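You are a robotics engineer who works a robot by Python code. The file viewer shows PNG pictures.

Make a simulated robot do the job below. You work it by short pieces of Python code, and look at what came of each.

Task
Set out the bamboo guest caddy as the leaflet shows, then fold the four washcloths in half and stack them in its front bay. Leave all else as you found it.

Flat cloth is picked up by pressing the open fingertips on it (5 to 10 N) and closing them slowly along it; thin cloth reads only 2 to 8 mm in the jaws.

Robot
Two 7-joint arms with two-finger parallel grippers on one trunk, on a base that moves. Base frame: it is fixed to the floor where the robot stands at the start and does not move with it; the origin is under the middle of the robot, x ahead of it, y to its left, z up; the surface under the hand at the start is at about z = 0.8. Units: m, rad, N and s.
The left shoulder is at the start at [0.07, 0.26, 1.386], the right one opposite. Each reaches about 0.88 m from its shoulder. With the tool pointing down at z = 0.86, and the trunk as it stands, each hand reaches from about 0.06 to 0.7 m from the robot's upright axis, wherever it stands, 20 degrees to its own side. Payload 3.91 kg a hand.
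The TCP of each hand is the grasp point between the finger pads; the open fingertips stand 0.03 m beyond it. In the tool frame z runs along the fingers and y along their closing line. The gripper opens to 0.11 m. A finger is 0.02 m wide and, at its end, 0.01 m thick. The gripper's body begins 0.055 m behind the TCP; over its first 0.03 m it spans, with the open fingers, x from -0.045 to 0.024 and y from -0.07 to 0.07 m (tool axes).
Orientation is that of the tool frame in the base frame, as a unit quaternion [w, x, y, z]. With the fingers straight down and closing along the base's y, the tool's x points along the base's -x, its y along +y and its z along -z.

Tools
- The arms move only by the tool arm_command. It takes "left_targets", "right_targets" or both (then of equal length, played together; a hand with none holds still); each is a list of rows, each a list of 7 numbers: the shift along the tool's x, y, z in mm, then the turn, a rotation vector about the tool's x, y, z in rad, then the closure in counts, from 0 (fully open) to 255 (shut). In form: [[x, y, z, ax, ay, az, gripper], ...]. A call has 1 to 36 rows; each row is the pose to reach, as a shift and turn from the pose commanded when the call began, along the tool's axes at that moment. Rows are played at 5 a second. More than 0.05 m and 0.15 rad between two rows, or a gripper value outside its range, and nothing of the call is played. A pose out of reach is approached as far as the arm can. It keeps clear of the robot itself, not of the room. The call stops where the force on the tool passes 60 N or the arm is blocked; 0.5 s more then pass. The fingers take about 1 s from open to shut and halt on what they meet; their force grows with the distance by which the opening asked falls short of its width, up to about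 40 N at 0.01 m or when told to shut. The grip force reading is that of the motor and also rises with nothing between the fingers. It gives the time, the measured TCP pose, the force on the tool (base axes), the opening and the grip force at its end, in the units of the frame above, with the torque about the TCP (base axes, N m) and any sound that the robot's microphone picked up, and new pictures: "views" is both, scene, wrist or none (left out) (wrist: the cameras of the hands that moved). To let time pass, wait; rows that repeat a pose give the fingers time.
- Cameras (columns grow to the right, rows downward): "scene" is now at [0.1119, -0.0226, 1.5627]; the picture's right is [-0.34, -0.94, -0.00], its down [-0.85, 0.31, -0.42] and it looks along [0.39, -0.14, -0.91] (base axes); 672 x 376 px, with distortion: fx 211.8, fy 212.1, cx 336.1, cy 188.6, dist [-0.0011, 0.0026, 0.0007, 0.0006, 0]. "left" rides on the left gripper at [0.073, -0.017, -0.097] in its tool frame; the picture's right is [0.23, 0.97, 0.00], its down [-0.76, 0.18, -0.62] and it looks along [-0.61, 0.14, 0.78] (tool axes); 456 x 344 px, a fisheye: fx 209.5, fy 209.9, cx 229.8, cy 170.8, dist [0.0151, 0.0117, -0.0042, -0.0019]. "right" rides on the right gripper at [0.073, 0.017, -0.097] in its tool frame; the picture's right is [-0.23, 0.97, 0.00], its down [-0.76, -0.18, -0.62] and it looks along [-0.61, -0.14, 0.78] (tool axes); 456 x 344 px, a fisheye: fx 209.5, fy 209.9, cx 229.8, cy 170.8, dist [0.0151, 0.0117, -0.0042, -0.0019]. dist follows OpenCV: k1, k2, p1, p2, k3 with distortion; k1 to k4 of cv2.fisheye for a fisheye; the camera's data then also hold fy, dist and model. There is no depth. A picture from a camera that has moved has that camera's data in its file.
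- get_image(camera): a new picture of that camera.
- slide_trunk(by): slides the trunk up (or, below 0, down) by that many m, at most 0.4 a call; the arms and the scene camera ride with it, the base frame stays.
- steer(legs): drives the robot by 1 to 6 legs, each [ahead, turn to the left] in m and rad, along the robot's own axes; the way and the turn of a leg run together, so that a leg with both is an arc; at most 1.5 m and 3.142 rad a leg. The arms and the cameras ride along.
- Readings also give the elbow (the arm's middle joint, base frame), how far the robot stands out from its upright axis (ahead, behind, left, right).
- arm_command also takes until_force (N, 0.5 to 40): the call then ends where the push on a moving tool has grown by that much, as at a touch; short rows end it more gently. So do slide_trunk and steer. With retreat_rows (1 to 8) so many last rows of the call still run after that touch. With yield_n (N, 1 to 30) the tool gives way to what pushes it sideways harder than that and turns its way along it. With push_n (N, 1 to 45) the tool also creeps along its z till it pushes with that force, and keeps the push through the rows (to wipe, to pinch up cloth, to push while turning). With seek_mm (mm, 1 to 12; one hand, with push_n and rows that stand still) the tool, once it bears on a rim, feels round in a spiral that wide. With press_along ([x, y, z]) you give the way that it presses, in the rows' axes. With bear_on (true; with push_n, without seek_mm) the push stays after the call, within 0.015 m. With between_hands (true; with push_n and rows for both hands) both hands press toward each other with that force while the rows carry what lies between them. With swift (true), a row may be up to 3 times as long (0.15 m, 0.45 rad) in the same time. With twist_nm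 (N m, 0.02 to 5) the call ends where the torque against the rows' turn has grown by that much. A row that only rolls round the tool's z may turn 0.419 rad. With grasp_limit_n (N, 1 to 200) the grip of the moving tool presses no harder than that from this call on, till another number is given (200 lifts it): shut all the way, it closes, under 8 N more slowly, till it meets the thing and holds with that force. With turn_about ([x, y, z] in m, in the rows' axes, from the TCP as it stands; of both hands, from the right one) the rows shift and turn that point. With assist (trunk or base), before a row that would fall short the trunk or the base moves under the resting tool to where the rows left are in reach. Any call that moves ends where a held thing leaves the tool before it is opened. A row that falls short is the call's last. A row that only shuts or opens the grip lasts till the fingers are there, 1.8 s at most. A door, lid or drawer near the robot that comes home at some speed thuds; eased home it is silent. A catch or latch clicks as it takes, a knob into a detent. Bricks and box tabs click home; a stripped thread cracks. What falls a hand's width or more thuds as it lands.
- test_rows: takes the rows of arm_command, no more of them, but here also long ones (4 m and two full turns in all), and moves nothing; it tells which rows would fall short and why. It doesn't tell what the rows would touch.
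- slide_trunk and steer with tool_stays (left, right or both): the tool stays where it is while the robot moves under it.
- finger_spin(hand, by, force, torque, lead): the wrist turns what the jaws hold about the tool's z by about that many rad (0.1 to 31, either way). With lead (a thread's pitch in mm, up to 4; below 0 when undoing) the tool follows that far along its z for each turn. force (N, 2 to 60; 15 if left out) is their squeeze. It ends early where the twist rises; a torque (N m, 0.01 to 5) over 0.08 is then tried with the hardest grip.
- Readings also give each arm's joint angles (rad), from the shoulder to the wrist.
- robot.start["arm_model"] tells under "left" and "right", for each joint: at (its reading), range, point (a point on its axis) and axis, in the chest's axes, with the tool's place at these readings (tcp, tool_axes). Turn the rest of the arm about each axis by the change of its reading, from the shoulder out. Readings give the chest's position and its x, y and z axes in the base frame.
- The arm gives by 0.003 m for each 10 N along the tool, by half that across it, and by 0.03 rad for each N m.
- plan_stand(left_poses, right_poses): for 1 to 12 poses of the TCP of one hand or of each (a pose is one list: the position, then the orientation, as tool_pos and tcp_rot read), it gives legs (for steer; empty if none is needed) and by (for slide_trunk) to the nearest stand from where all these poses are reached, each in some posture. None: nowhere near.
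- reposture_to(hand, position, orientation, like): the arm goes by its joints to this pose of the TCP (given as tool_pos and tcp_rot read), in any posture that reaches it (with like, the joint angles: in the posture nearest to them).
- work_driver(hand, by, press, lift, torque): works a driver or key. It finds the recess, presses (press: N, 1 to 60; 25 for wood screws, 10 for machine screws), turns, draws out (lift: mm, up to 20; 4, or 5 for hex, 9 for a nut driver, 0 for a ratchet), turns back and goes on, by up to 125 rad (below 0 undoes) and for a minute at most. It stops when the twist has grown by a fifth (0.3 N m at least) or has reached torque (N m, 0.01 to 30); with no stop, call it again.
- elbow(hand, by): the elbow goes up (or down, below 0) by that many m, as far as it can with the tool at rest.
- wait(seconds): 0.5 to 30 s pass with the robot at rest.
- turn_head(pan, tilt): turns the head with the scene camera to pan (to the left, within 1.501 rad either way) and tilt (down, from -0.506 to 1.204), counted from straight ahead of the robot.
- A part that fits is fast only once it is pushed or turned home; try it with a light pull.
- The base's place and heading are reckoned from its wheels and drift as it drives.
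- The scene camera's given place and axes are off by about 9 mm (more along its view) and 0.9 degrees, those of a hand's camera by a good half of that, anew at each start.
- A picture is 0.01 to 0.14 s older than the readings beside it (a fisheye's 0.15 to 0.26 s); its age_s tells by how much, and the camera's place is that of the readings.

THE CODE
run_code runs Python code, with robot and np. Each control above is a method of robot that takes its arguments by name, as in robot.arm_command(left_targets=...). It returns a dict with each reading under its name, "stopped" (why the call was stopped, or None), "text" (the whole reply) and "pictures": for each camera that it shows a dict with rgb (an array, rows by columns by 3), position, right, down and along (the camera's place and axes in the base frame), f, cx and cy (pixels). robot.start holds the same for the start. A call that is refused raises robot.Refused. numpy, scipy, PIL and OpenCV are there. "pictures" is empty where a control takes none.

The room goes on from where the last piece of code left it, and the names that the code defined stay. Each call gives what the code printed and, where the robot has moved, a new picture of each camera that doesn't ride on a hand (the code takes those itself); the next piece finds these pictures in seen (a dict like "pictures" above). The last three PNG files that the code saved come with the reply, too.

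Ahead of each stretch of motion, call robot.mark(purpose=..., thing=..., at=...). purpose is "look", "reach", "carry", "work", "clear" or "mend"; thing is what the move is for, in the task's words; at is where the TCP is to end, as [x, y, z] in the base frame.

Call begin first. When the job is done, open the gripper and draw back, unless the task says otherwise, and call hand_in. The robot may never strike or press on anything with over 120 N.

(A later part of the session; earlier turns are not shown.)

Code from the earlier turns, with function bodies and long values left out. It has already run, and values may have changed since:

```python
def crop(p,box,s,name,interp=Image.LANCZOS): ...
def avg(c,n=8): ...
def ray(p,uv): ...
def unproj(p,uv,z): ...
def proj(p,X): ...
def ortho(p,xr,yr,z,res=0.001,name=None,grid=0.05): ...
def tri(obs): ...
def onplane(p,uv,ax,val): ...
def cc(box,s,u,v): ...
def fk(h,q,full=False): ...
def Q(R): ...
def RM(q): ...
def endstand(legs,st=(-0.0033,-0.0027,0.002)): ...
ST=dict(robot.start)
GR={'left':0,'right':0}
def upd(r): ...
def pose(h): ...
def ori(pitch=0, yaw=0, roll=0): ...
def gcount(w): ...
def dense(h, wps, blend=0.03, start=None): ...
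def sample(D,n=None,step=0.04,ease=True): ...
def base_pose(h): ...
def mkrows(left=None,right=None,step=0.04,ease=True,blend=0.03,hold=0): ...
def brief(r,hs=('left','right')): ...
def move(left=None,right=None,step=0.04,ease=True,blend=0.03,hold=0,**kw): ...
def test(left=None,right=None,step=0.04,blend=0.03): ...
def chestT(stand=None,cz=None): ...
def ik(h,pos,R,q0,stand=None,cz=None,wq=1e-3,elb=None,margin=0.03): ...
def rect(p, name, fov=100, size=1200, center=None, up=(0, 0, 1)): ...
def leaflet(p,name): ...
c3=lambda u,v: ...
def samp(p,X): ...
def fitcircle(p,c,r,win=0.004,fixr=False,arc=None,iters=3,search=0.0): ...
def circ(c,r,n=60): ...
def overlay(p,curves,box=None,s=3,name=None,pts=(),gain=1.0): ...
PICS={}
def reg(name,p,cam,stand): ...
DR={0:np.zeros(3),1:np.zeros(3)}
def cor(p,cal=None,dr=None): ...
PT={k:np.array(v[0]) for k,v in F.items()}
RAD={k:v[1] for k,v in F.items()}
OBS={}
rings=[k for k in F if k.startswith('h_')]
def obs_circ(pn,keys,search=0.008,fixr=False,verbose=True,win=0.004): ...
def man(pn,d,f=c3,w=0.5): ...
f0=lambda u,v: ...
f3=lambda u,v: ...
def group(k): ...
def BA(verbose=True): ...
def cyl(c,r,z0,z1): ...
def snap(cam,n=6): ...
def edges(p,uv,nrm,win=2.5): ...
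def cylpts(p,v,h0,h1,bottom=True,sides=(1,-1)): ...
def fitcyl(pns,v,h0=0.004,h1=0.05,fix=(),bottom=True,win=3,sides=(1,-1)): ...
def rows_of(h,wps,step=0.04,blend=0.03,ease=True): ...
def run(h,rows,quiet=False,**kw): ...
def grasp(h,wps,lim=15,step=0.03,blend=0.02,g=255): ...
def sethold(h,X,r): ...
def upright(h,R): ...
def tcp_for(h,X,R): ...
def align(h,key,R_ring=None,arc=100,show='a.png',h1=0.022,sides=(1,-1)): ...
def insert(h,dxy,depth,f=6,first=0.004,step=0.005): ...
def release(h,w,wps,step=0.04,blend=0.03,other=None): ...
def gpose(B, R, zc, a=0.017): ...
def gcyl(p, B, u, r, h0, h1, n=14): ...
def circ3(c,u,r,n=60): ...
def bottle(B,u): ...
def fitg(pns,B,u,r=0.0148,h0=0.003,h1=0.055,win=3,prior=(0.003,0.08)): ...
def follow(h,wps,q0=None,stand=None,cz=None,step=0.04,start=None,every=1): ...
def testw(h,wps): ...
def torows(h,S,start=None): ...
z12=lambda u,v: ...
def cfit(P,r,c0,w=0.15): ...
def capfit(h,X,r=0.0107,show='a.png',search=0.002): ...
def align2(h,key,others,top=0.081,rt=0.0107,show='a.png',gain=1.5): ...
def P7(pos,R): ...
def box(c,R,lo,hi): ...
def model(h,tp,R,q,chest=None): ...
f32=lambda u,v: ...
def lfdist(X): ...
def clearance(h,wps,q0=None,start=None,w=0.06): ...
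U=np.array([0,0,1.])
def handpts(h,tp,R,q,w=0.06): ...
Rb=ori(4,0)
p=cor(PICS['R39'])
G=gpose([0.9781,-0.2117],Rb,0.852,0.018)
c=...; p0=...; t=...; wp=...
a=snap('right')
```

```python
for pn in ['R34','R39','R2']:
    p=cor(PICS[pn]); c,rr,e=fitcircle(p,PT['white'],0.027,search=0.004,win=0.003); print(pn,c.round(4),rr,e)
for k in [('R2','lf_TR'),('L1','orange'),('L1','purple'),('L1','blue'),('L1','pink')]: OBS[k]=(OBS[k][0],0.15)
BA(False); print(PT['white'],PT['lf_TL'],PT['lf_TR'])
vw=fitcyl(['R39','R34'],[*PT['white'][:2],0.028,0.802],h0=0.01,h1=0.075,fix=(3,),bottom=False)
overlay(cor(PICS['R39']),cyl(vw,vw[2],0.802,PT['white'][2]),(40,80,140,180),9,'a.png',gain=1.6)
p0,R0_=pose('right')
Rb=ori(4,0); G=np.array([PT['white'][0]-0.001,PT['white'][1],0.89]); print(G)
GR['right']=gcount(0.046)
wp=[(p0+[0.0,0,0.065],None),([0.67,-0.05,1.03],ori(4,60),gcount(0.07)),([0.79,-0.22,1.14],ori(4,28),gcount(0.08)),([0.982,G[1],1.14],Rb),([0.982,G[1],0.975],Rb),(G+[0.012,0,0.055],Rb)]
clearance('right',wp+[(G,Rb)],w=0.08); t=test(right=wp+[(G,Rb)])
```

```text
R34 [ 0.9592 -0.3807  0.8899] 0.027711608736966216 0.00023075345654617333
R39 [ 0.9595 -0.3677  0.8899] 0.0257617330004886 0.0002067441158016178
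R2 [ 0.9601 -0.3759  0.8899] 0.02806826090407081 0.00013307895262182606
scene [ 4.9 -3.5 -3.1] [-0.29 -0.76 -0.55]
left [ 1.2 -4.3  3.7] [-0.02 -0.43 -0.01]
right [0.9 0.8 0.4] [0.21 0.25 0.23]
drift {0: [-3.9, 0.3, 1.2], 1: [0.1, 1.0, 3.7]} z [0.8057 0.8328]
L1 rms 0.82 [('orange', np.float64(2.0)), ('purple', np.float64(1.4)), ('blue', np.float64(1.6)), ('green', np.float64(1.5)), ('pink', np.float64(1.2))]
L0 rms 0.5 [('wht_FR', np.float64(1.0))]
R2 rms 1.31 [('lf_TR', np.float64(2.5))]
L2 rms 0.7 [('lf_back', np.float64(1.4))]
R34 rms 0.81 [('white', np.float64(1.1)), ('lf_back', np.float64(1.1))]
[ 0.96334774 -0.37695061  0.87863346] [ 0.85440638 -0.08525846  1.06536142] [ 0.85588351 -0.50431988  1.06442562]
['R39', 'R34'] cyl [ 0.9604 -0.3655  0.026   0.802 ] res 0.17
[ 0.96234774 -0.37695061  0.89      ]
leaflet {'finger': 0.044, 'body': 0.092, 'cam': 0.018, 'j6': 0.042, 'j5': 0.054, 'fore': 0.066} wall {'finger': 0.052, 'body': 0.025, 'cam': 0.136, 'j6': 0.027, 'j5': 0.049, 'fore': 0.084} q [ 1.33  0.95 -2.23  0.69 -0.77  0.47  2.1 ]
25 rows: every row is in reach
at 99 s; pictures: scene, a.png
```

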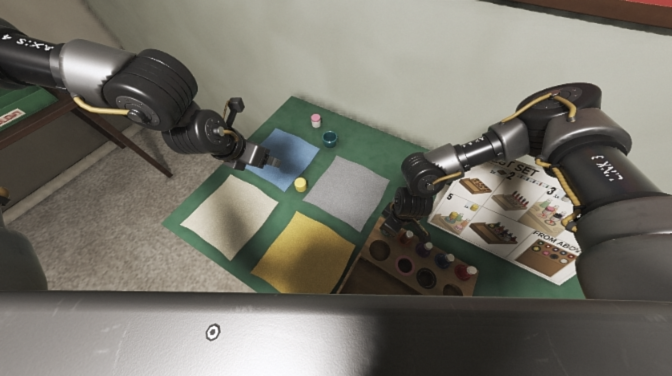

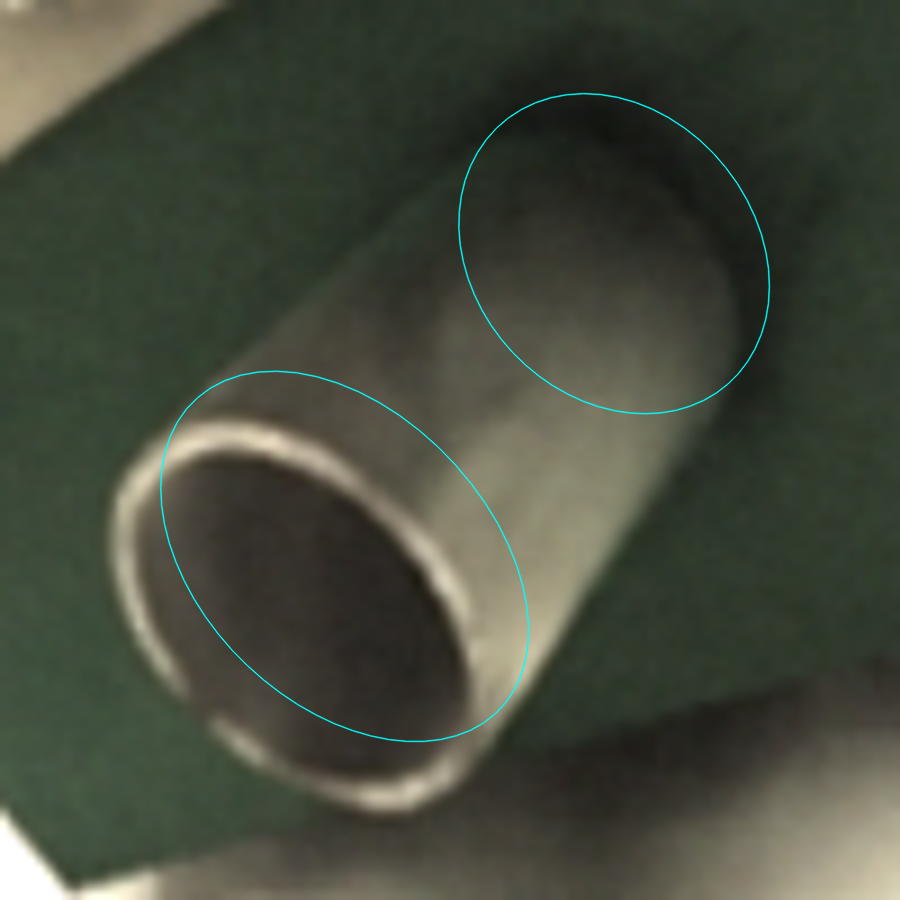

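```python
G=np.array([0.962,-0.377,0.877])
wp=[(p0+[0.0,0,0.065],None),([0.67,-0.05,1.03],ori(4,60),gcount(0.07)),([0.79,-0.22,1.14],ori(4,28),gcount(0.08)),([0.984,G[1],1.14],Rb),([0.984,G[1],0.97],Rb),(G+[0.012,0,0.06],Rb)]
robot.mark(purpose='reach',thing='the white tumbler',at=list(G))
rows=[[0,0,0,0,0,0,GR['right']]]+rows_of('right',wp,0.038,0.035); rows+=[rows[-1]]*2
r=run('right',rows)
a=snap('right'); print(a); p=cor(PICS[a])
c,rc,e=fitcircle(p,PT['white'],0.0275,search=0.004,win=0.002); print(c,rc,e)
vw=fitcyl([a],[c[0],c[1],0.028,0.802],h0=0.005,h1=0.06,fix=(3,))
overlay(p,cyl(c,0.028,0.802,c[2]),(150,30,310,190),6,'a.png',gain=1.6);
```

```text
t 105.4 stopped: None | base [0.1955, -0.0033, 0.502] chest z 1.343
  right [0.974, -0.377, 0.9367] [0.035, 0.0, 0.999, 0.002] F [-0.2, 0.1, -0.1] M [-0.01, -0.02, 0.0] w 0.0796 g 0.1 elb [0.728, -0.341, 1.287] q [1.395, 0.965, -2.084, 0.646, -0.981, 0.421, 1.93]
  ! right joints allow a turn about the tool's z of: [1.571, -5.236]
R43
[ 0.96435092 -0.37682576  0.87863346] 0.028344095840419067 0.00010964453561207183
['R43'] cyl [ 0.9636 -0.3769  0.0277  0.802 ] res 0.12
at 105 s; pictures: scene, a.png
```

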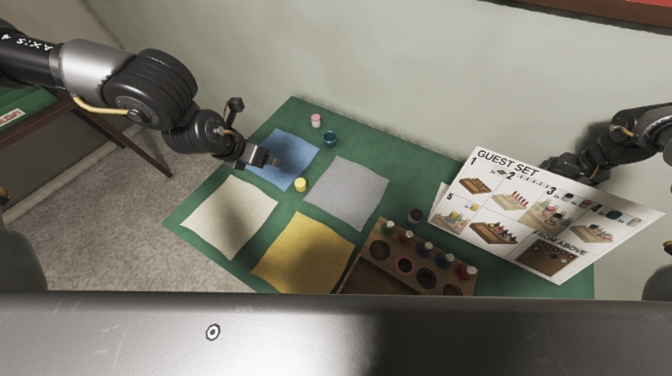

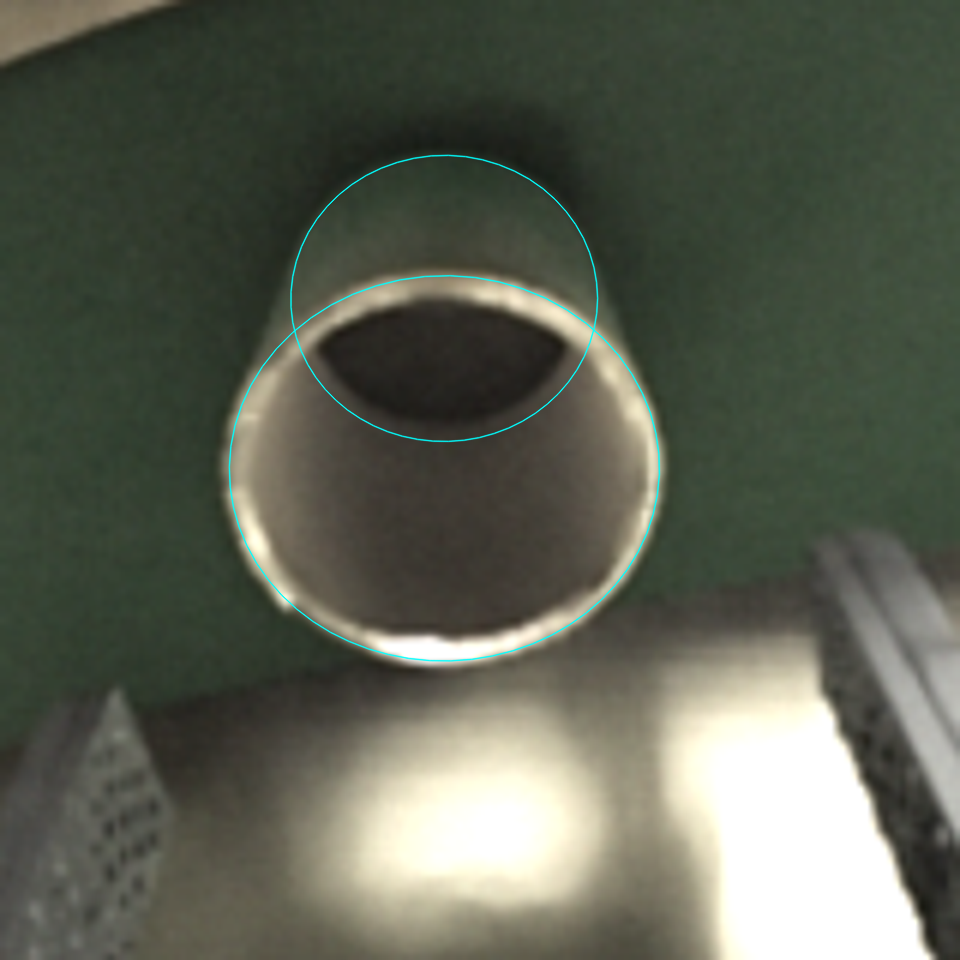

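```python
G=gpose([0.964,-0.3769],Rb,0.861,0.016)
r=grasp('right',[(G+[0.002,0,0.035],Rb,gcount(0.076)),(G,Rb,gcount(0.07))],lim=25)
a=snap('right'); p=cor(PICS[a]); c,rc,e=fitcircle(p,[0.964,-0.3769,0.8786],0.028,win=0.002); print(c,rc,e)
overlay(p,cyl(c,0.028,0.802,c[2]),(130,50,330,260),5,'a.png',gain=1.6)
if 0.05<ST['right_width']<0.06:
    sethold('right',[0.9642,-0.3769,0.802],0.028); p0,_=pose('right')
    wp=[([0.983,p0[1],0.96],None),([0.983,p0[1],1.185],None),([0.73,-0.17,1.185],ori(4,45))]
    clearance('right',wp); t=test(right=wp)
    if 'every row' in t['text']:
        robot.mark(purpose='carry',thing='the white tumbler',at=[0.73,-0.17,1.185])
        r=move(right=wp,blend=0.035,step=0.036)
```

```text
t 107.8 stopped: None | base [0.1955, -0.0033, 0.502] chest z 1.343
  right [0.9629, -0.3762, 0.8765] [0.035, 0.0, 0.999, -0.001] F [0.0, 0.2, -0.5] M [-0.01, 0.0, 0.0] w 0.0554 g 23.8 elb [0.725, -0.326, 1.243] q [1.223, 0.906, -2.04, 0.548, -0.866, 0.449, 1.962]
  ! right joints allow a turn about the tool's z of: [1.222, -5.236]
[ 0.96376543 -0.3770627   0.8786    ] 0.02724633094928631 0.0002341351077416912
in tool [ 3.9 -0.6 74.4] [-0.07  -0.002 -0.998]
leaflet {'finger': 0.089, 'body': 0.096, 'cam': 0.02, 'j6': 0.051, 'j5': 0.068, 'fore': 0.075, 'held': 0.045} wall {'finger': 0.051, 'body': 0.024, 'cam': 0.135, 'j6': 0.029, 'j5': 0.045, 'fore': 0.08, 'held': 0.037} q [ 2.47  1.09 -2.33  2.32 -1.32  0.27  2.41]
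18 rows: every row is in reach
t 112.3 stopped: None | base [0.1955, -0.0033, 0.502] chest z 1.343
  right [0.7293, -0.1721, 1.1845] [0.034, -0.381, 0.924, 0.015] F [-0.2, 0.1, -1.4] M [-0.01, -0.02, -0.01] w 0.0554 g 23.5 elb [0.661, -0.417, 1.473] q [2.442, 1.117, -2.278, 2.321, -1.356, 0.269, 2.409]
  ! right joints allow a turn about the tool's z of: [0.524, -5.411]
at 112 s; pictures: scene, a.png
```

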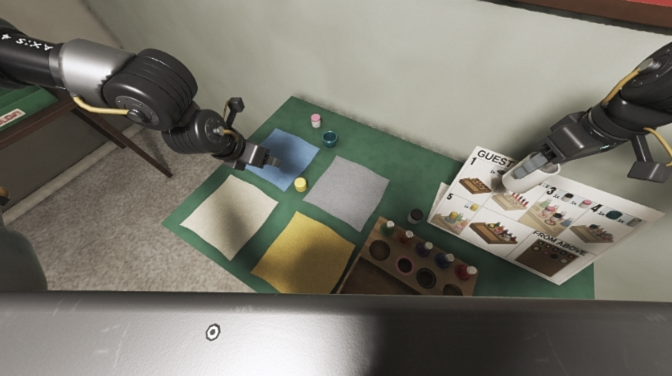

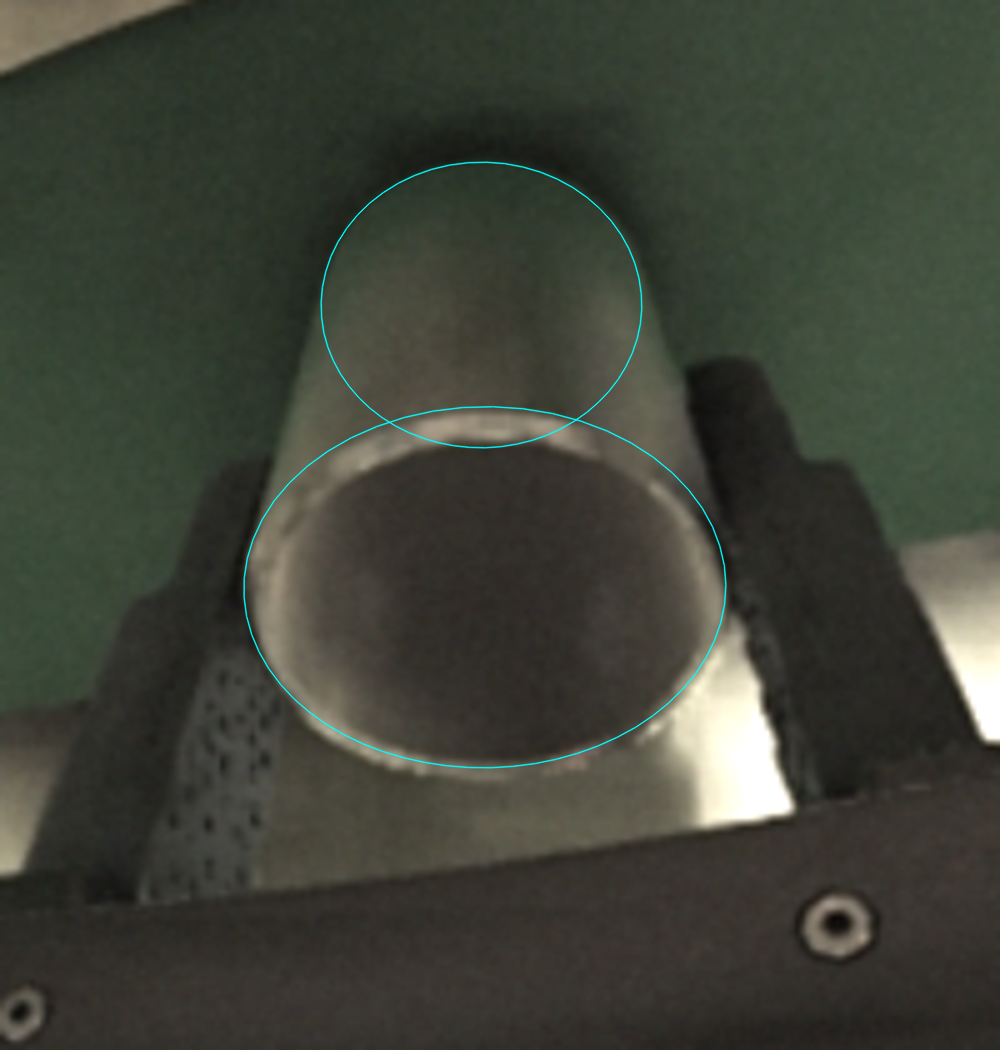

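```python
qL=np.array([1.5,0.4,-1.9,1.2,-1.0,-0.1,-0.9]); qR=np.array([1.6,0.5,-2.0,2.1,-1.1,-0.3,2.3])
for th,cz in [(-0.24,1.24),(-0.24,1.2),(-0.35,1.24)]:
    print('--',th,cz)
    for h,name,pos,R in [('left','black',[0.693,-0.04,0.86],ori(0,-70,180)),('left','h_black',[0.511,-0.136,0.868],ori(0,-70,180)),('left','pink',[0.918,0.521,0.859],ori(16,25,180)),('left','h_pink',[0.512,-0.06,0.867],ori(16,-70,180)),
         ('left','teal',[0.858,0.41,0.858],ori(0,15,180)),('left','h_teal',[0.518,0.022,0.866],ori(0,-60,180)),('left','candle',[0.6,0.39,0.85],ori(0,0,180)),('right','h_white',[0.507,-0.218,0.884],ori(4,45))]:
        q,err,pts=ik(h,pos,R,qL if h=='left' else qR,(0.195,-0.003,th),cz)
        print(name,q.round(2),round(err,4),'elb',pts[3].round(3))
```

```text
-- -0.24 1.24
black [ 1.47  0.18 -1.84  1.61 -1.29 -0.11 -1.13] 0.0 elb [0.698 0.183 1.195]
h_black [ 1.48 -0.22 -1.88  1.83 -1.31 -0.16 -0.52] 0.0 elb [0.649 0.041 1.199]
pink [ 1.43  0.93 -1.95  0.75 -0.92  0.14 -0.95] 0.0 elb [0.631 0.453 1.193]
h_pink [ 1.42  0.04 -1.92  2.26 -1.28 -0.6  -0.39] 0.0 elb [0.684 0.131 1.173]
teal [ 1.49  0.9  -1.93  1.04 -1.17  0.17 -0.89] 0.0 elb [0.639 0.444 1.208]
h_teal [ 1.49  0.12 -1.99  2.31 -1.3  -0.34 -0.22] 0.0 elb [0.695 0.16  1.197]
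candle [ 1.47  1.42 -2.01  2.17 -1.13 -0.31 -0.64] 0.0 elb [0.494 0.572 1.218]
h_white [ 1.55  0.32 -1.97  2.3  -1.23 -0.33  2.47] 0.0 elb [ 0.536 -0.45   1.222]
-- -0.24 1.2
black [ 1.54  0.2  -1.8   1.67 -1.34 -0.05 -1.08] 0.0 elb [0.701 0.187 1.181]
h_black [ 1.59 -0.22 -1.84  1.89 -1.31 -0.07 -0.45] 0.0 elb [0.651 0.04  1.197]
pink [ 1.53  0.97 -1.95  0.82 -1.01  0.1  -0.96] 0.0 elb [0.626 0.464 1.178]
h_pink [ 1.55  0.01 -1.9   2.34 -1.27 -0.51 -0.28] 0.0 elb [0.686 0.119 1.182]
teal [ 1.58  0.93 -1.95  1.1  -1.25  0.17 -0.87] 0.0 elb [0.635 0.452 1.192]
h_teal [ 1.59  0.12 -1.92  2.39 -1.31 -0.24 -0.14] 0.0 elb [0.697 0.158 1.196]
candle [ 1.56  1.46 -1.93  2.25 -1.28 -0.23 -0.57] 0.0 elb [0.482 0.578 1.188]
h_white [ 1.63  0.33 -1.89  2.37 -1.28 -0.23  2.54] 0.0 elb [ 0.535 -0.452  1.211]
-- -0.35 1.24
black [ 1.47  0.33 -1.85  1.75 -1.28 -0.14 -1.03] 0.0 elb [0.725 0.18  1.196]
h_black [ 1.48 -0.12 -1.88  1.93 -1.32 -0.19 -0.4 ] 0.0 elb [0.672 0.021 1.196]
pink [ 1.42  1.14 -1.93  0.9  -0.91  0.08 -0.92] 0.0 elb [0.633 0.467 1.202]
h_pink [ 1.44  0.08 -1.98  2.35 -1.29 -0.66 -0.22] 0.0 elb [0.703 0.092 1.178]
teal [ 1.49  1.1  -1.93  1.18 -1.16  0.13 -0.85] 0.0 elb [0.644 0.456 1.214]
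h_teal [ 1.54  0.16 -2.1   2.4  -1.22 -0.4  -0.09] 0.0 elb [0.716 0.119 1.213]
candle [ 1.4   1.6  -1.98  2.22 -1.09 -0.33 -0.69] 0.0 elb [0.494 0.569 1.225]
h_white [ 1.5   0.25 -1.86  2.19 -1.31 -0.29  2.35] 0.0 elb [ 0.5   -0.458  1.203]
at 112 s; pictures: none, as the robot has not moved
```

```python
robot.mark(purpose='reach',thing='the black-lidded jar',at=[0.693,-0.04,0.86])
r=upd(robot.steer(legs=[[0.0,-0.74]])); brief(r)
r=upd(robot.slide_trunk(by=-0.10)); brief(r)
CUR=3; DR[3]=np.zeros(3)
Rl=ori(0,-75,180); J=PT['black']
wp=[([J[0]-0.002,J[1]+0.01,0.935],Rl,gcount(0.065))]
clearance('left',wp+[([J[0],J[1],0.86],Rl)],w=0.065); t=test(left=wp)
if 'every row' in t['text'] and not r['stopped']:
    r=move(left=wp,hold=2)
    s=snap('scene'); a=snap('left'); print(s,a)
    overlay(cor(PICS[a]),[circ(PT[k],RAD[k]) for k in rings]+cyl(J,0.021,0.802,J[2]),None,3,'b.png',pts=[PT[k] for k in PT]);
    overlay(cor(PICS[s]),[circ(PT[k],RAD[k]) for k in rings],(0,40,500,320),2.8,'a.png',pts=[PT[k] for k in PT])
```

```text
t 114.8 stopped: None | base [0.1952, 0.001, -0.231] chest z 1.343
  left [0.6927, 0.0913, 1.1003] [0.079, 0.918, -0.314, 0.23] F [0.4, 0.2, -0.2] M [-0.03, 0.05, -0.02] w 0.0705 g 0.0 elb [0.668, 0.375, 1.424] q [1.873, 0.668, -2.019, 2.386, -1.045, -0.478, -0.386]
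  right [0.4773, -0.4837, 1.1854] [0.037, -0.024, 0.999, 0.002] F [0.2, 0.2, -1.3] M [-0.02, 0.03, -0.01] w 0.0554 g 24.1 elb [0.263, -0.621, 1.474] q [2.442, 1.115, -2.276, 2.32, -1.358, 0.271, 2.409]
t 116.7 stopped: None | base [0.1952, 0.001, -0.229] chest z 1.2427
  left [0.6919, 0.0907, 1.001] [0.079, 0.918, -0.314, 0.23] F [0.1, 0.2, -0.3] M [-0.02, 0.01, -0.01] w 0.0705 g 0.0 elb [0.668, 0.375, 1.324] q [1.874, 0.667, -2.019, 2.386, -1.045, -0.478, -0.386]
  right [0.4766, -0.4844, 1.0858] [0.037, -0.024, 0.999, 0.002] F [-0.4, 0.4, -1.2] M [-0.05, -0.05, 0.0] w 0.0554 g 23.2 elb [0.262, -0.621, 1.373] q [2.443, 1.117, -2.274, 2.32, -1.36, 0.272, 2.409]
leaflet {'finger': 0.039, 'body': 0.039, 'cam': 0.039, 'j6': 0.103, 'j5': 0.125, 'fore': 0.142} wall {'finger': 0.301, 'body': 0.291, 'cam': 0.297, 'j6': 0.312, 'j5': 0.31, 'fore': 0.292} q [ 1.62  0.1  -2.12  1.63 -1.03  0.02 -1.12]
8 rows: every row is in reach
t 118.8 stopped: None | base [0.1952, 0.001, -0.229] chest z 1.2427
  left [0.6913, -0.0298, 0.9344] [0.0, 0.794, -0.607, -0.001] F [0.1, 0.2, 0.0] M [-0.02, 0.02, 0.0] w 0.0645 g 0.0 elb [0.694, 0.183, 1.303] q [1.768, 0.155, -2.044, 1.77, -1.101, 0.106, -1.054]
  ! left joints allow a turn about the tool's z of: [2.094, -4.014]
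S45 L46
at 119 s; pictures: scene, b.png, a.png
```

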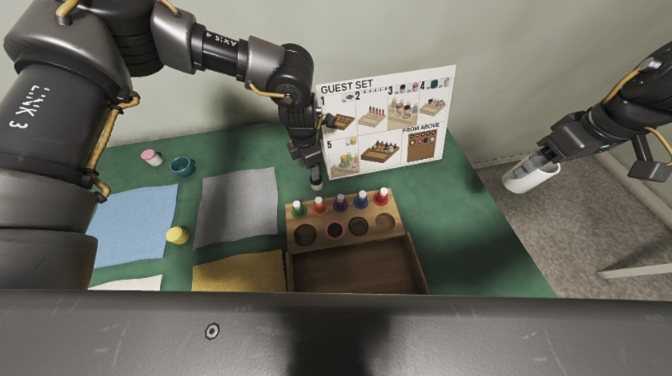

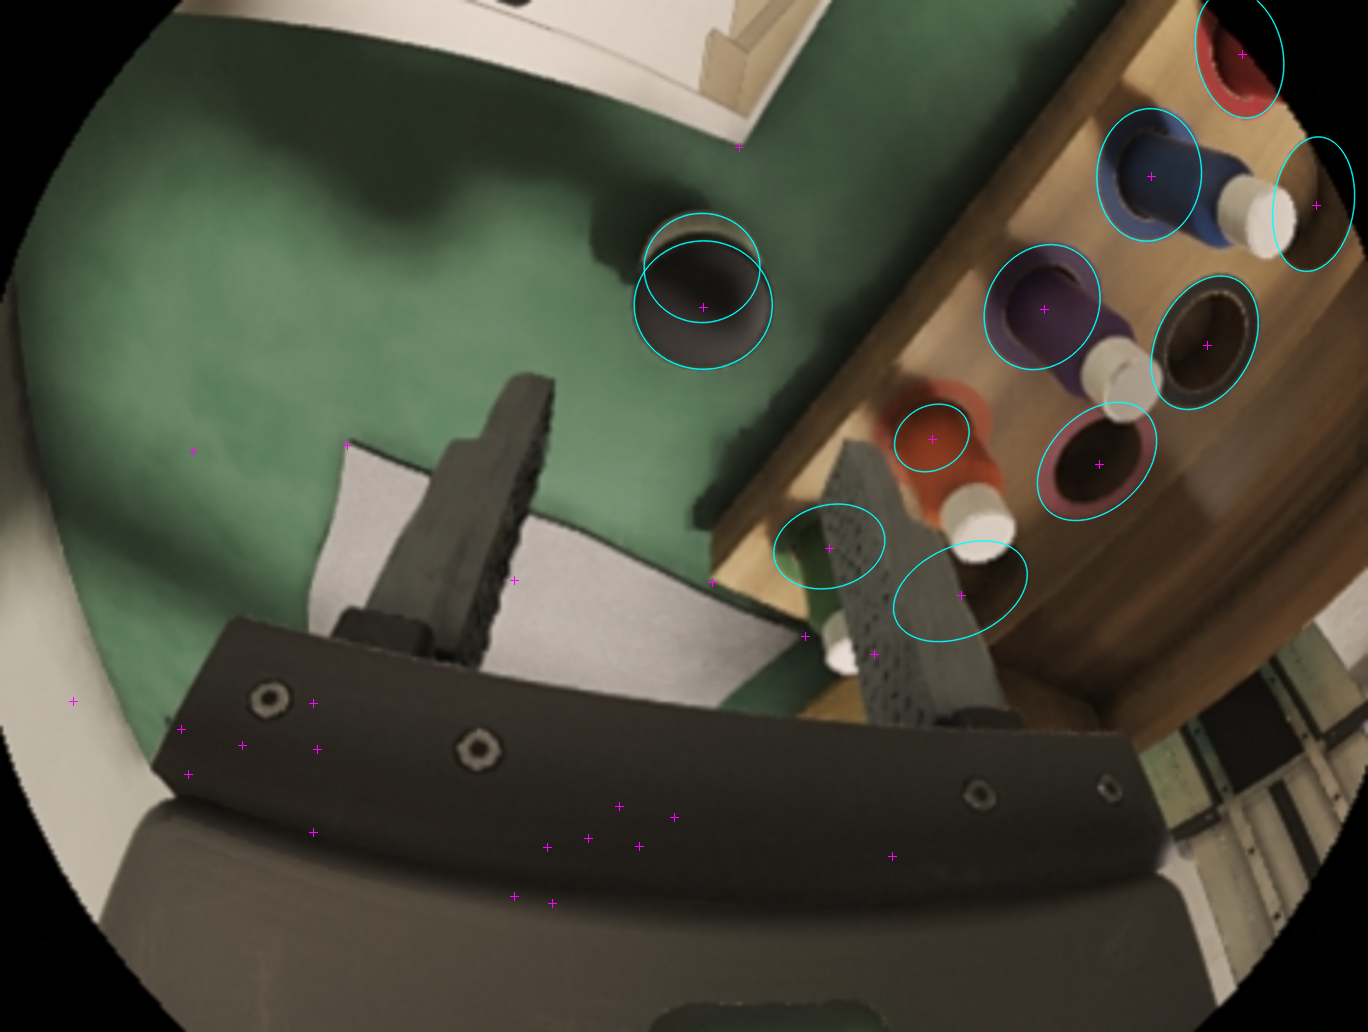

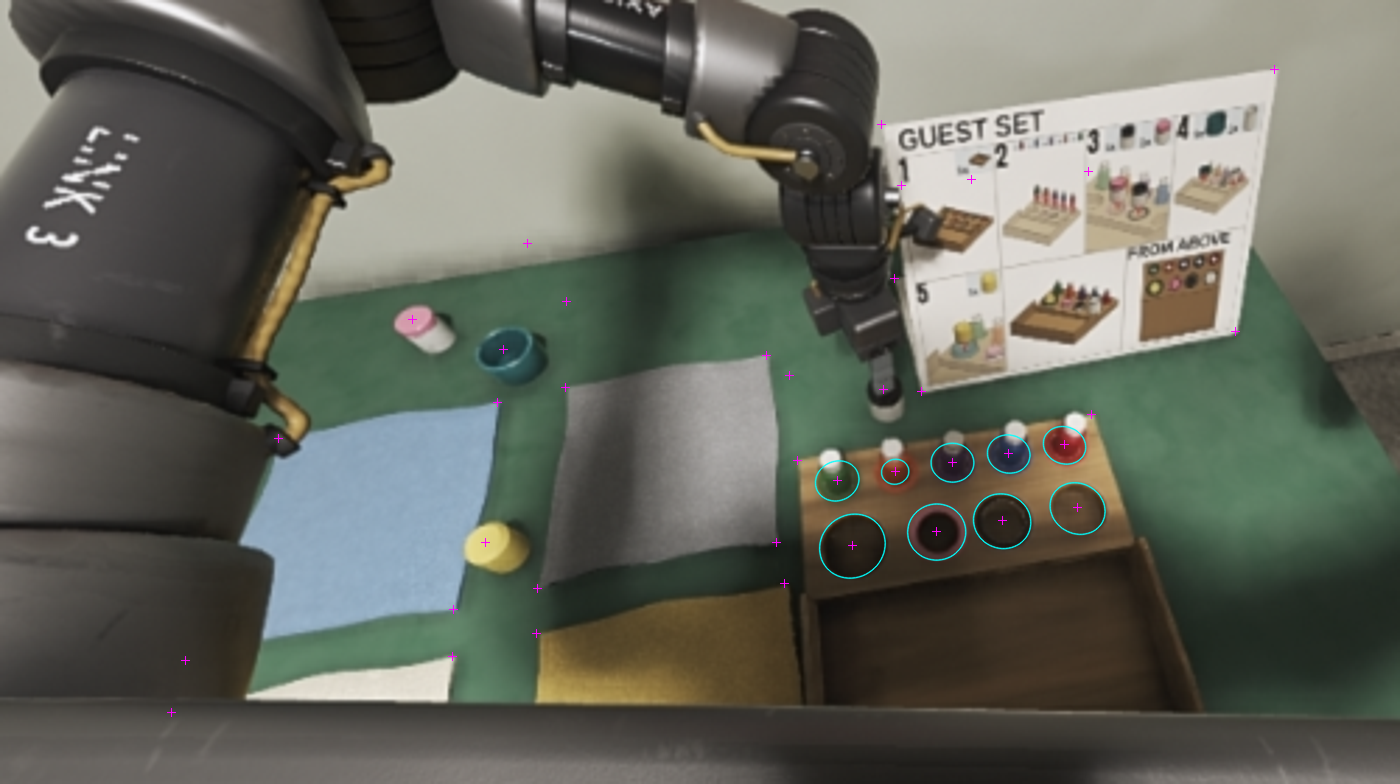

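```python
obs_circ('L46',['h_black','h_pink'],search=0.002); obs_circ('S45',['h_black','h_pink','h_teal','h_white'],search=0.002)
f45=lambda u,v:cc((0,40),2.8,u,v)
man('S45',{'grey_FL':(567,387),'grey_FR':(767,355),'blue_FR':(499,403),'wht_FR':(454,657),'lf_TR':(1277,70),'lf_BL':(922,391),'cad_BL':(798,461),'pink':(413,319)},f45,0.6)
man('L46',{'lf_BL':(741,146),'grey_FR':(347,443),'cad_BL':(711,580)},w=0.6)
man('R41',{'black':(275,303),'lf_BL':(243,172)},w=0.6)
for pn in ['L46','R14','L25']:
    p=cor(PICS[pn]); az=np.degrees(np.arctan2(*(PT['black']-p['position'])[[1,0]]))
    c,rr,e=fitcircle(p,PT['black'],0.0212,arc=(az-95,az+95),win=0.002); print(pn,c.round(4),rr,e); OBS[(pn,'black')]=(proj(p,c),1.0)
BA(False); print(PT['black'],PT['h_black'],PT['h_pink'],PT['pink'],PT['teal'],PT['candle'])
vj=fitcyl(['L46','L25','R14'],[*PT['black'][:2],0.021,0.802],h0=0.003,h1=0.025)
J=PT['black']
overlay(cor(PICS['L25']),cyl(J,0.0212,0.802,J[2])+[circ(J-[0,0,0.01],0.0212)],(105,50,185,130),10,'a.png',gain=1.5)
overlay(cor(PICS['L19']),cyl(PT['pink'],0.0212,0.802,PT['pink'][2])+cyl(PT['teal'],0.033,0.802,PT['teal'][2]),(290,90,410,240),7,'b.png',gain=1.5);
```

```text
L46 h_black [ 0.5 -0.7  0. ] 29.9 0.08
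L46 h_pink [ 1.1 -0.8  0. ] 30.1 0.1
S45 h_black [-0.9 -1.1  0. ] 29.9 0.13
S45 h_pink [-0.7 -1.3  0. ] 30.2 0.16
S45 h_teal [-1. -2.  0.] 33.8 0.13
S45 h_white [-1.6 -0.9  0. ] 29.0 0.12
L46 [ 0.693  -0.0407  0.8433] 0.021667039644296976 7.563711504272584e-05
R14 [ 0.6937 -0.0404  0.8433] 0.02142128327238835 6.68518626938699e-05
L25 [ 0.6946 -0.0405  0.8433] 0.021295824145659094 8.500514591923582e-05
scene [ 4.2 -4.3 -3. ] [-0.34 -0.73 -0.55]
left [ 1.1 -4.2  3.8] [-0.03 -0.41 -0.  ]
right [1.  0.9 0.4] [0.21 0.25 0.24]
drift {0: [-4.1, -0.3, 0.5], 1: [-0.0, 0.3, 3.1], 2: [0.0, -0.7, -0.7]} z [0.8058 0.8327]
L1 rms 0.83 [('orange', np.float64(1.9)), ('purple', np.float64(1.3)), ('blue', np.float64(1.7)), ('green', np.float64(1.6)), ('pink', np.float64(1.2))]
R2 rms 1.2 [('lf_TR', np.float64(2.3))]
L2 rms 0.7 [('lf_back', np.float64(1.4))]
R14 rms 0.44 [('blue', np.float64(1.0))]
R34 rms 0.85 [('white', np.float64(1.1)), ('lf_back', np.float64(1.2))]
R41 rms 0.67 [('lf_BL', np.float64(1.1))]
[ 0.6932188  -0.04100336  0.84440471] [ 0.51203809 -0.13632175  0.83267741] [ 0.515305   -0.06646105  0.83272585] [0.92424827 0.52325533 0.84473504] [0.85762279 0.40938533 0.83643075] [0.59912277 0.38734072 0.84248175]
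['L46', 'L25', 'R14'] cyl [ 0.6939 -0.0409  0.0202  0.8004] res 0.29
at 119 s; pictures: a.png, b.png
```

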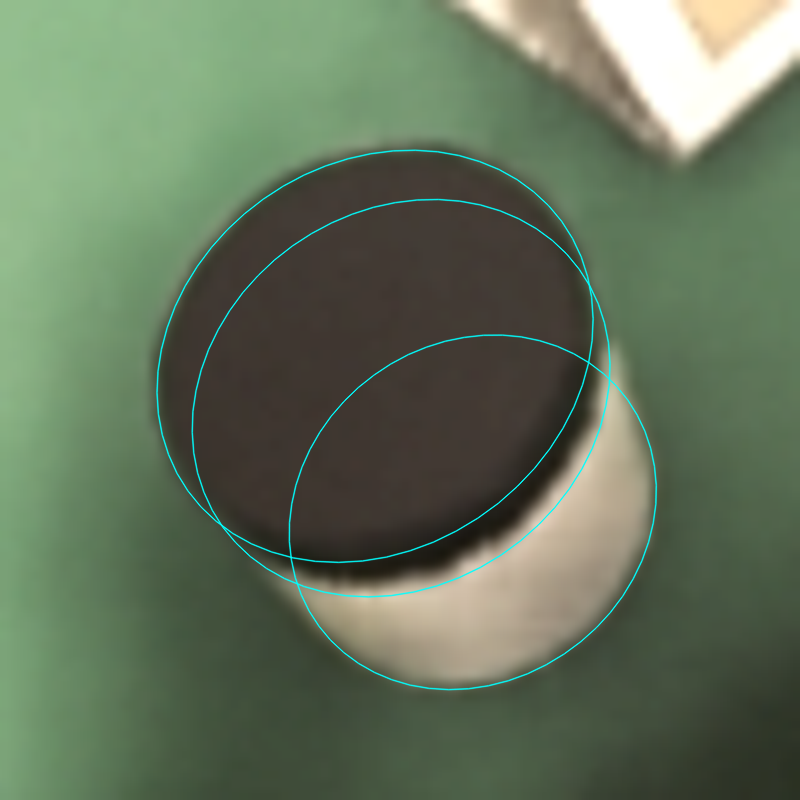

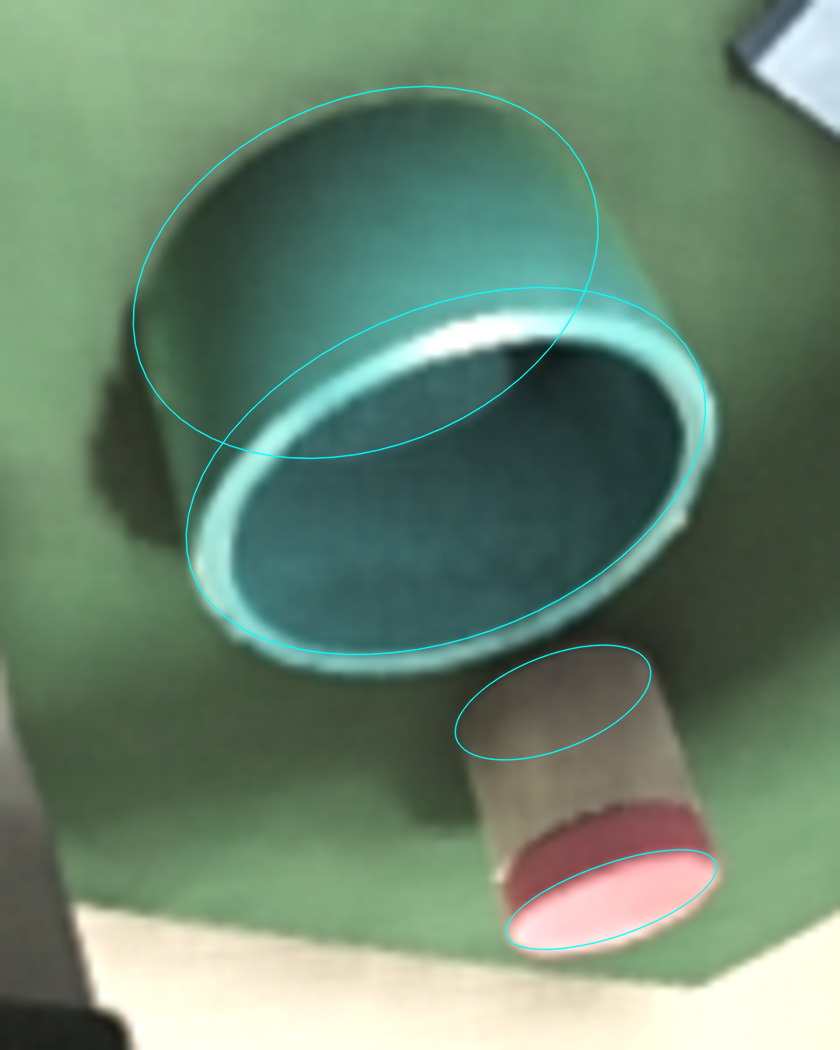

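```python
G=np.array([0.6931,-0.0408,0.8605])
robot.mark(purpose='reach',thing='the black-lidded jar',at=list(G))
r=grasp('left',[(G+[0,0,0.035],Rl,gcount(0.062)),(G,Rl,gcount(0.056))],lim=25)
a=snap('left'); p=cor(PICS[a]); az=np.degrees(np.arctan2(*(PT['black']-p['position'])[[1,0]]))
c,rc,e=fitcircle(p,PT['black'],0.0212,arc=(az-60,az+60),win=0.002,fixr=True); print(c,rc,e)
v=fitcyl([a],[G[0],G[1],0.021,0.802],h0=0.002,h1=0.016,fix=(2,3))
overlay(p,cyl(v,0.021,0.802,0.8445),(150,60,310,220),6,'b.png',gain=1.5)
if 0.038<ST['left_width']<0.045:
    sethold('left',[0.6931,-0.0408,0.802],0.021); p0,_=pose('left')
    Rh=upright('left',ori(0,-65,180)); T=tcp_for('left',PT['h_black']+[0,0,0.007],Rh)
    wp=[([p0[0]-0.005,p0[1],0.975],None),([T[0]+0.004,T[1],0.975],Rh),(T,Rh)]
    clearance('left',wp); t=test(left=wp)
    if 'every row' in t['text']:
        robot.mark(purpose='carry',thing='the black-lidded jar',at=list(T-[0,0,0.03]))
        r=move(left=wp,blend=0.03,step=0.036,hold=2)
        if not r['stopped']:
            a,c,v=align('left','h_black',h1=0.016); print(T-pose('left')[0]); obs_circ(a,['h_white'],search=0.003); crop(PICS[a],(0,0,456,344),3,'c.png')
```

```text
t 121.2 stopped: None | base [0.1952, 0.001, -0.229] chest z 1.2428
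  left [0.693, -0.0412, 0.8602] [-0.002, 0.793, -0.609, -0.001] F [0.1, 0.8, 0.5] M [0.01, 0.06, -0.01] w 0.0395 g 22.4 elb [0.695, 0.161, 1.245] q [1.62, 0.096, -2.108, 1.63, -1.04, 0.017, -1.127]
  ! left joints allow a turn about the tool's z of: [2.094, -4.189]
[ 0.69196364 -0.04131081  0.84440471] 0.0212 0.0001860816399919677
['L47'] cyl [ 0.6907 -0.0396  0.021   0.802 ] res 0.23
in tool [-0.1 -0.1 58.2] [-0.004 -0.002 -1.   ]
leaflet {'finger': 0.042, 'body': 0.042, 'cam': 0.05, 'j6': 0.114, 'j5': 0.136, 'fore': 0.153, 'held': 0.03} wall {'finger': 0.304, 'body': 0.292, 'cam': 0.301, 'j6': 0.312, 'j5': 0.312, 'fore': 0.293, 'held': 0.335} q [ 1.65 -0.27 -1.96  1.87 -1.16 -0.04 -0.37]
12 rows: every row is in reach
t 124.3 stopped: None | base [0.1952, 0.001, -0.229] chest z 1.2421
  left [0.5117, -0.1359, 0.8978] [0.001, 0.842, -0.539, -0.002] F [0.1, 0.3, -0.7] M [-0.05, 0.02, 0.0] w 0.0395 g 21.7 elb [0.643, 0.033, 1.261] q [1.656, -0.264, -1.962, 1.874, -1.152, -0.037, -0.368]
  ! left joints allow a turn about the tool's z of: [2.618, -3.316]
['L48'] cyl [ 0.5112 -0.1369  0.02    0.8396] res 0.1
L48 ring-PT [-0.3 -1.3  0. ] e 0.05 | held-pred [-0.2 -1.2] | ring-held [ 0.6 -0.7]
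[ 3.09396321e-04 -8.33058423e-04  7.74086797e-05]
L48 h_white [-0.6 -0.9  0. ] 29.0 0.07
at 124 s; pictures: scene, b.png, a.png, c.png
```

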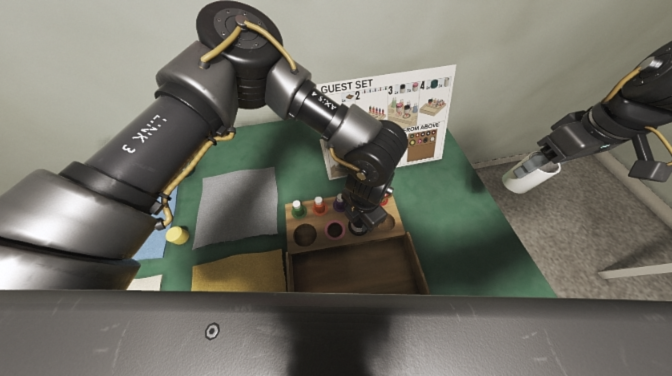

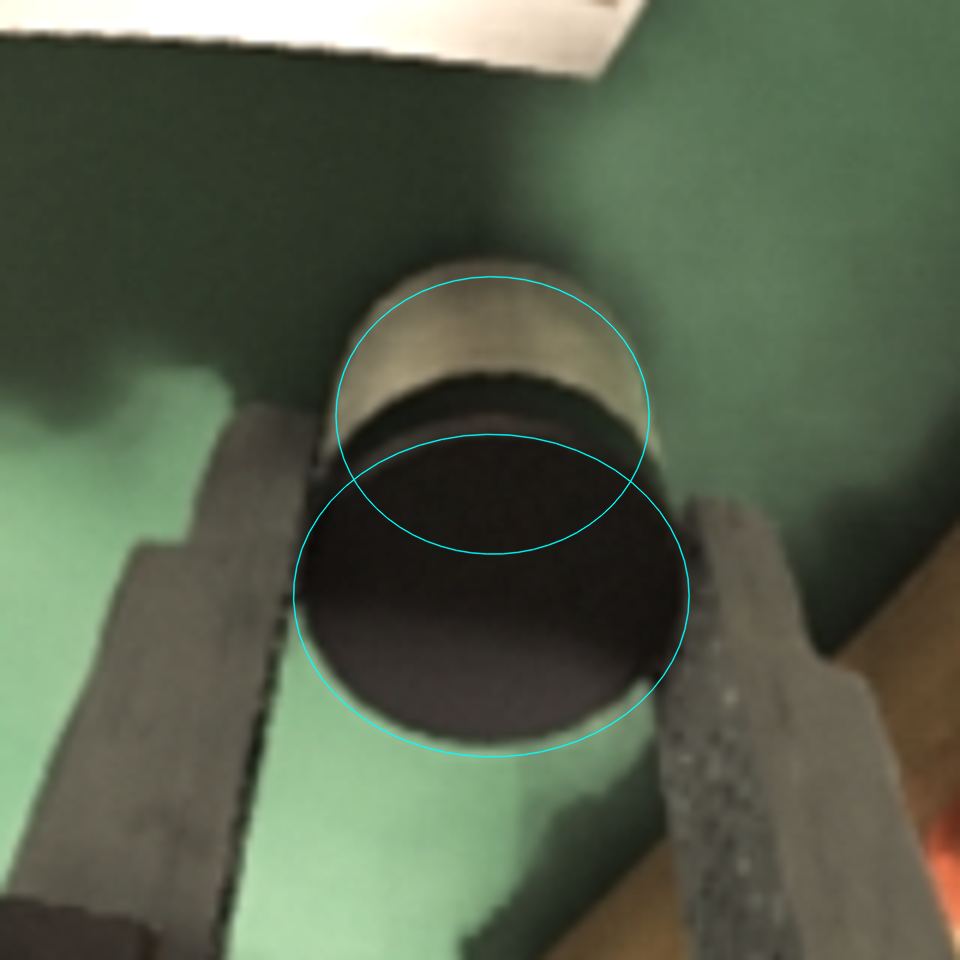

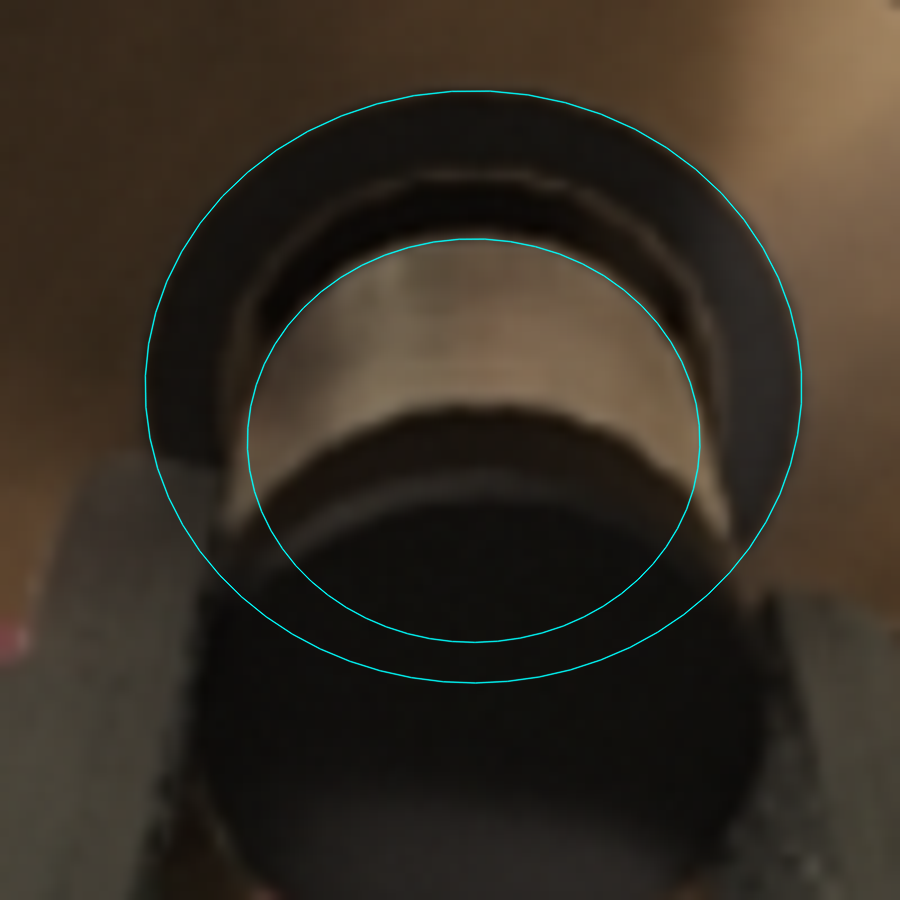

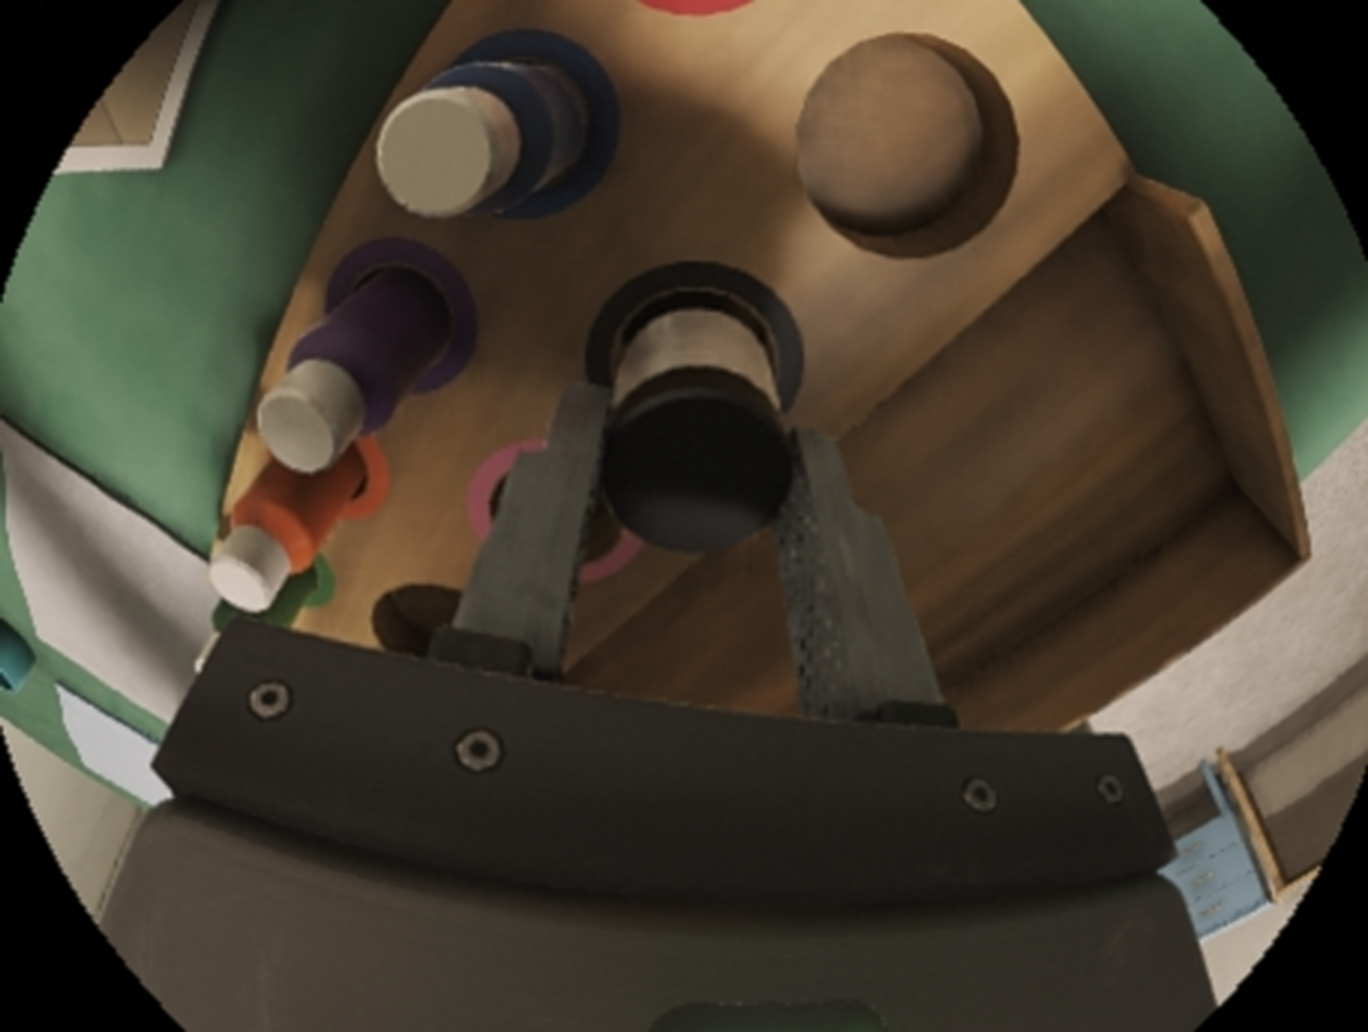

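```python
OBS[(a,'h_black')]=(proj(cor(PICS[a]),c),0.7)
r=insert('left',(0.0006,-0.0008),0.034,f=5,first=0.003)
a=snap('left'); overlay(cor(PICS[a]),[],(130,50,330,260),5,'a.png',gain=1.8);
```

```text
t 126.5 stopped: stopped in row 8 (left hand): the force on the tool changed by as much as was asked; the commanded pose now lies on the row's line, as far along as the tool got | base [0.1952, 0.001, -0.229] chest z 1.2421
  left [0.5124, -0.1368, 0.868] [-0.001, 0.842, -0.539, -0.003] F [0.3, 0.6, 0.7] M [0.0, 0.04, 0.0] w 0.0395 g 22.2 elb [0.641, 0.03, 1.237] q [1.593, -0.276, -2.014, 1.82, -1.127, -0.082, -0.41]
  ! left joints allow a turn about the tool's z of: [2.618, -3.491]
  ! stopped in row 8 (left hand): the force on the tool changed by as much as was asked; the commanded pose now lies on the row's line, as far along as the tool got
bottom now [ 0.5122 -0.1364  0.8098]
at 126 s; pictures: scene, a.png
```

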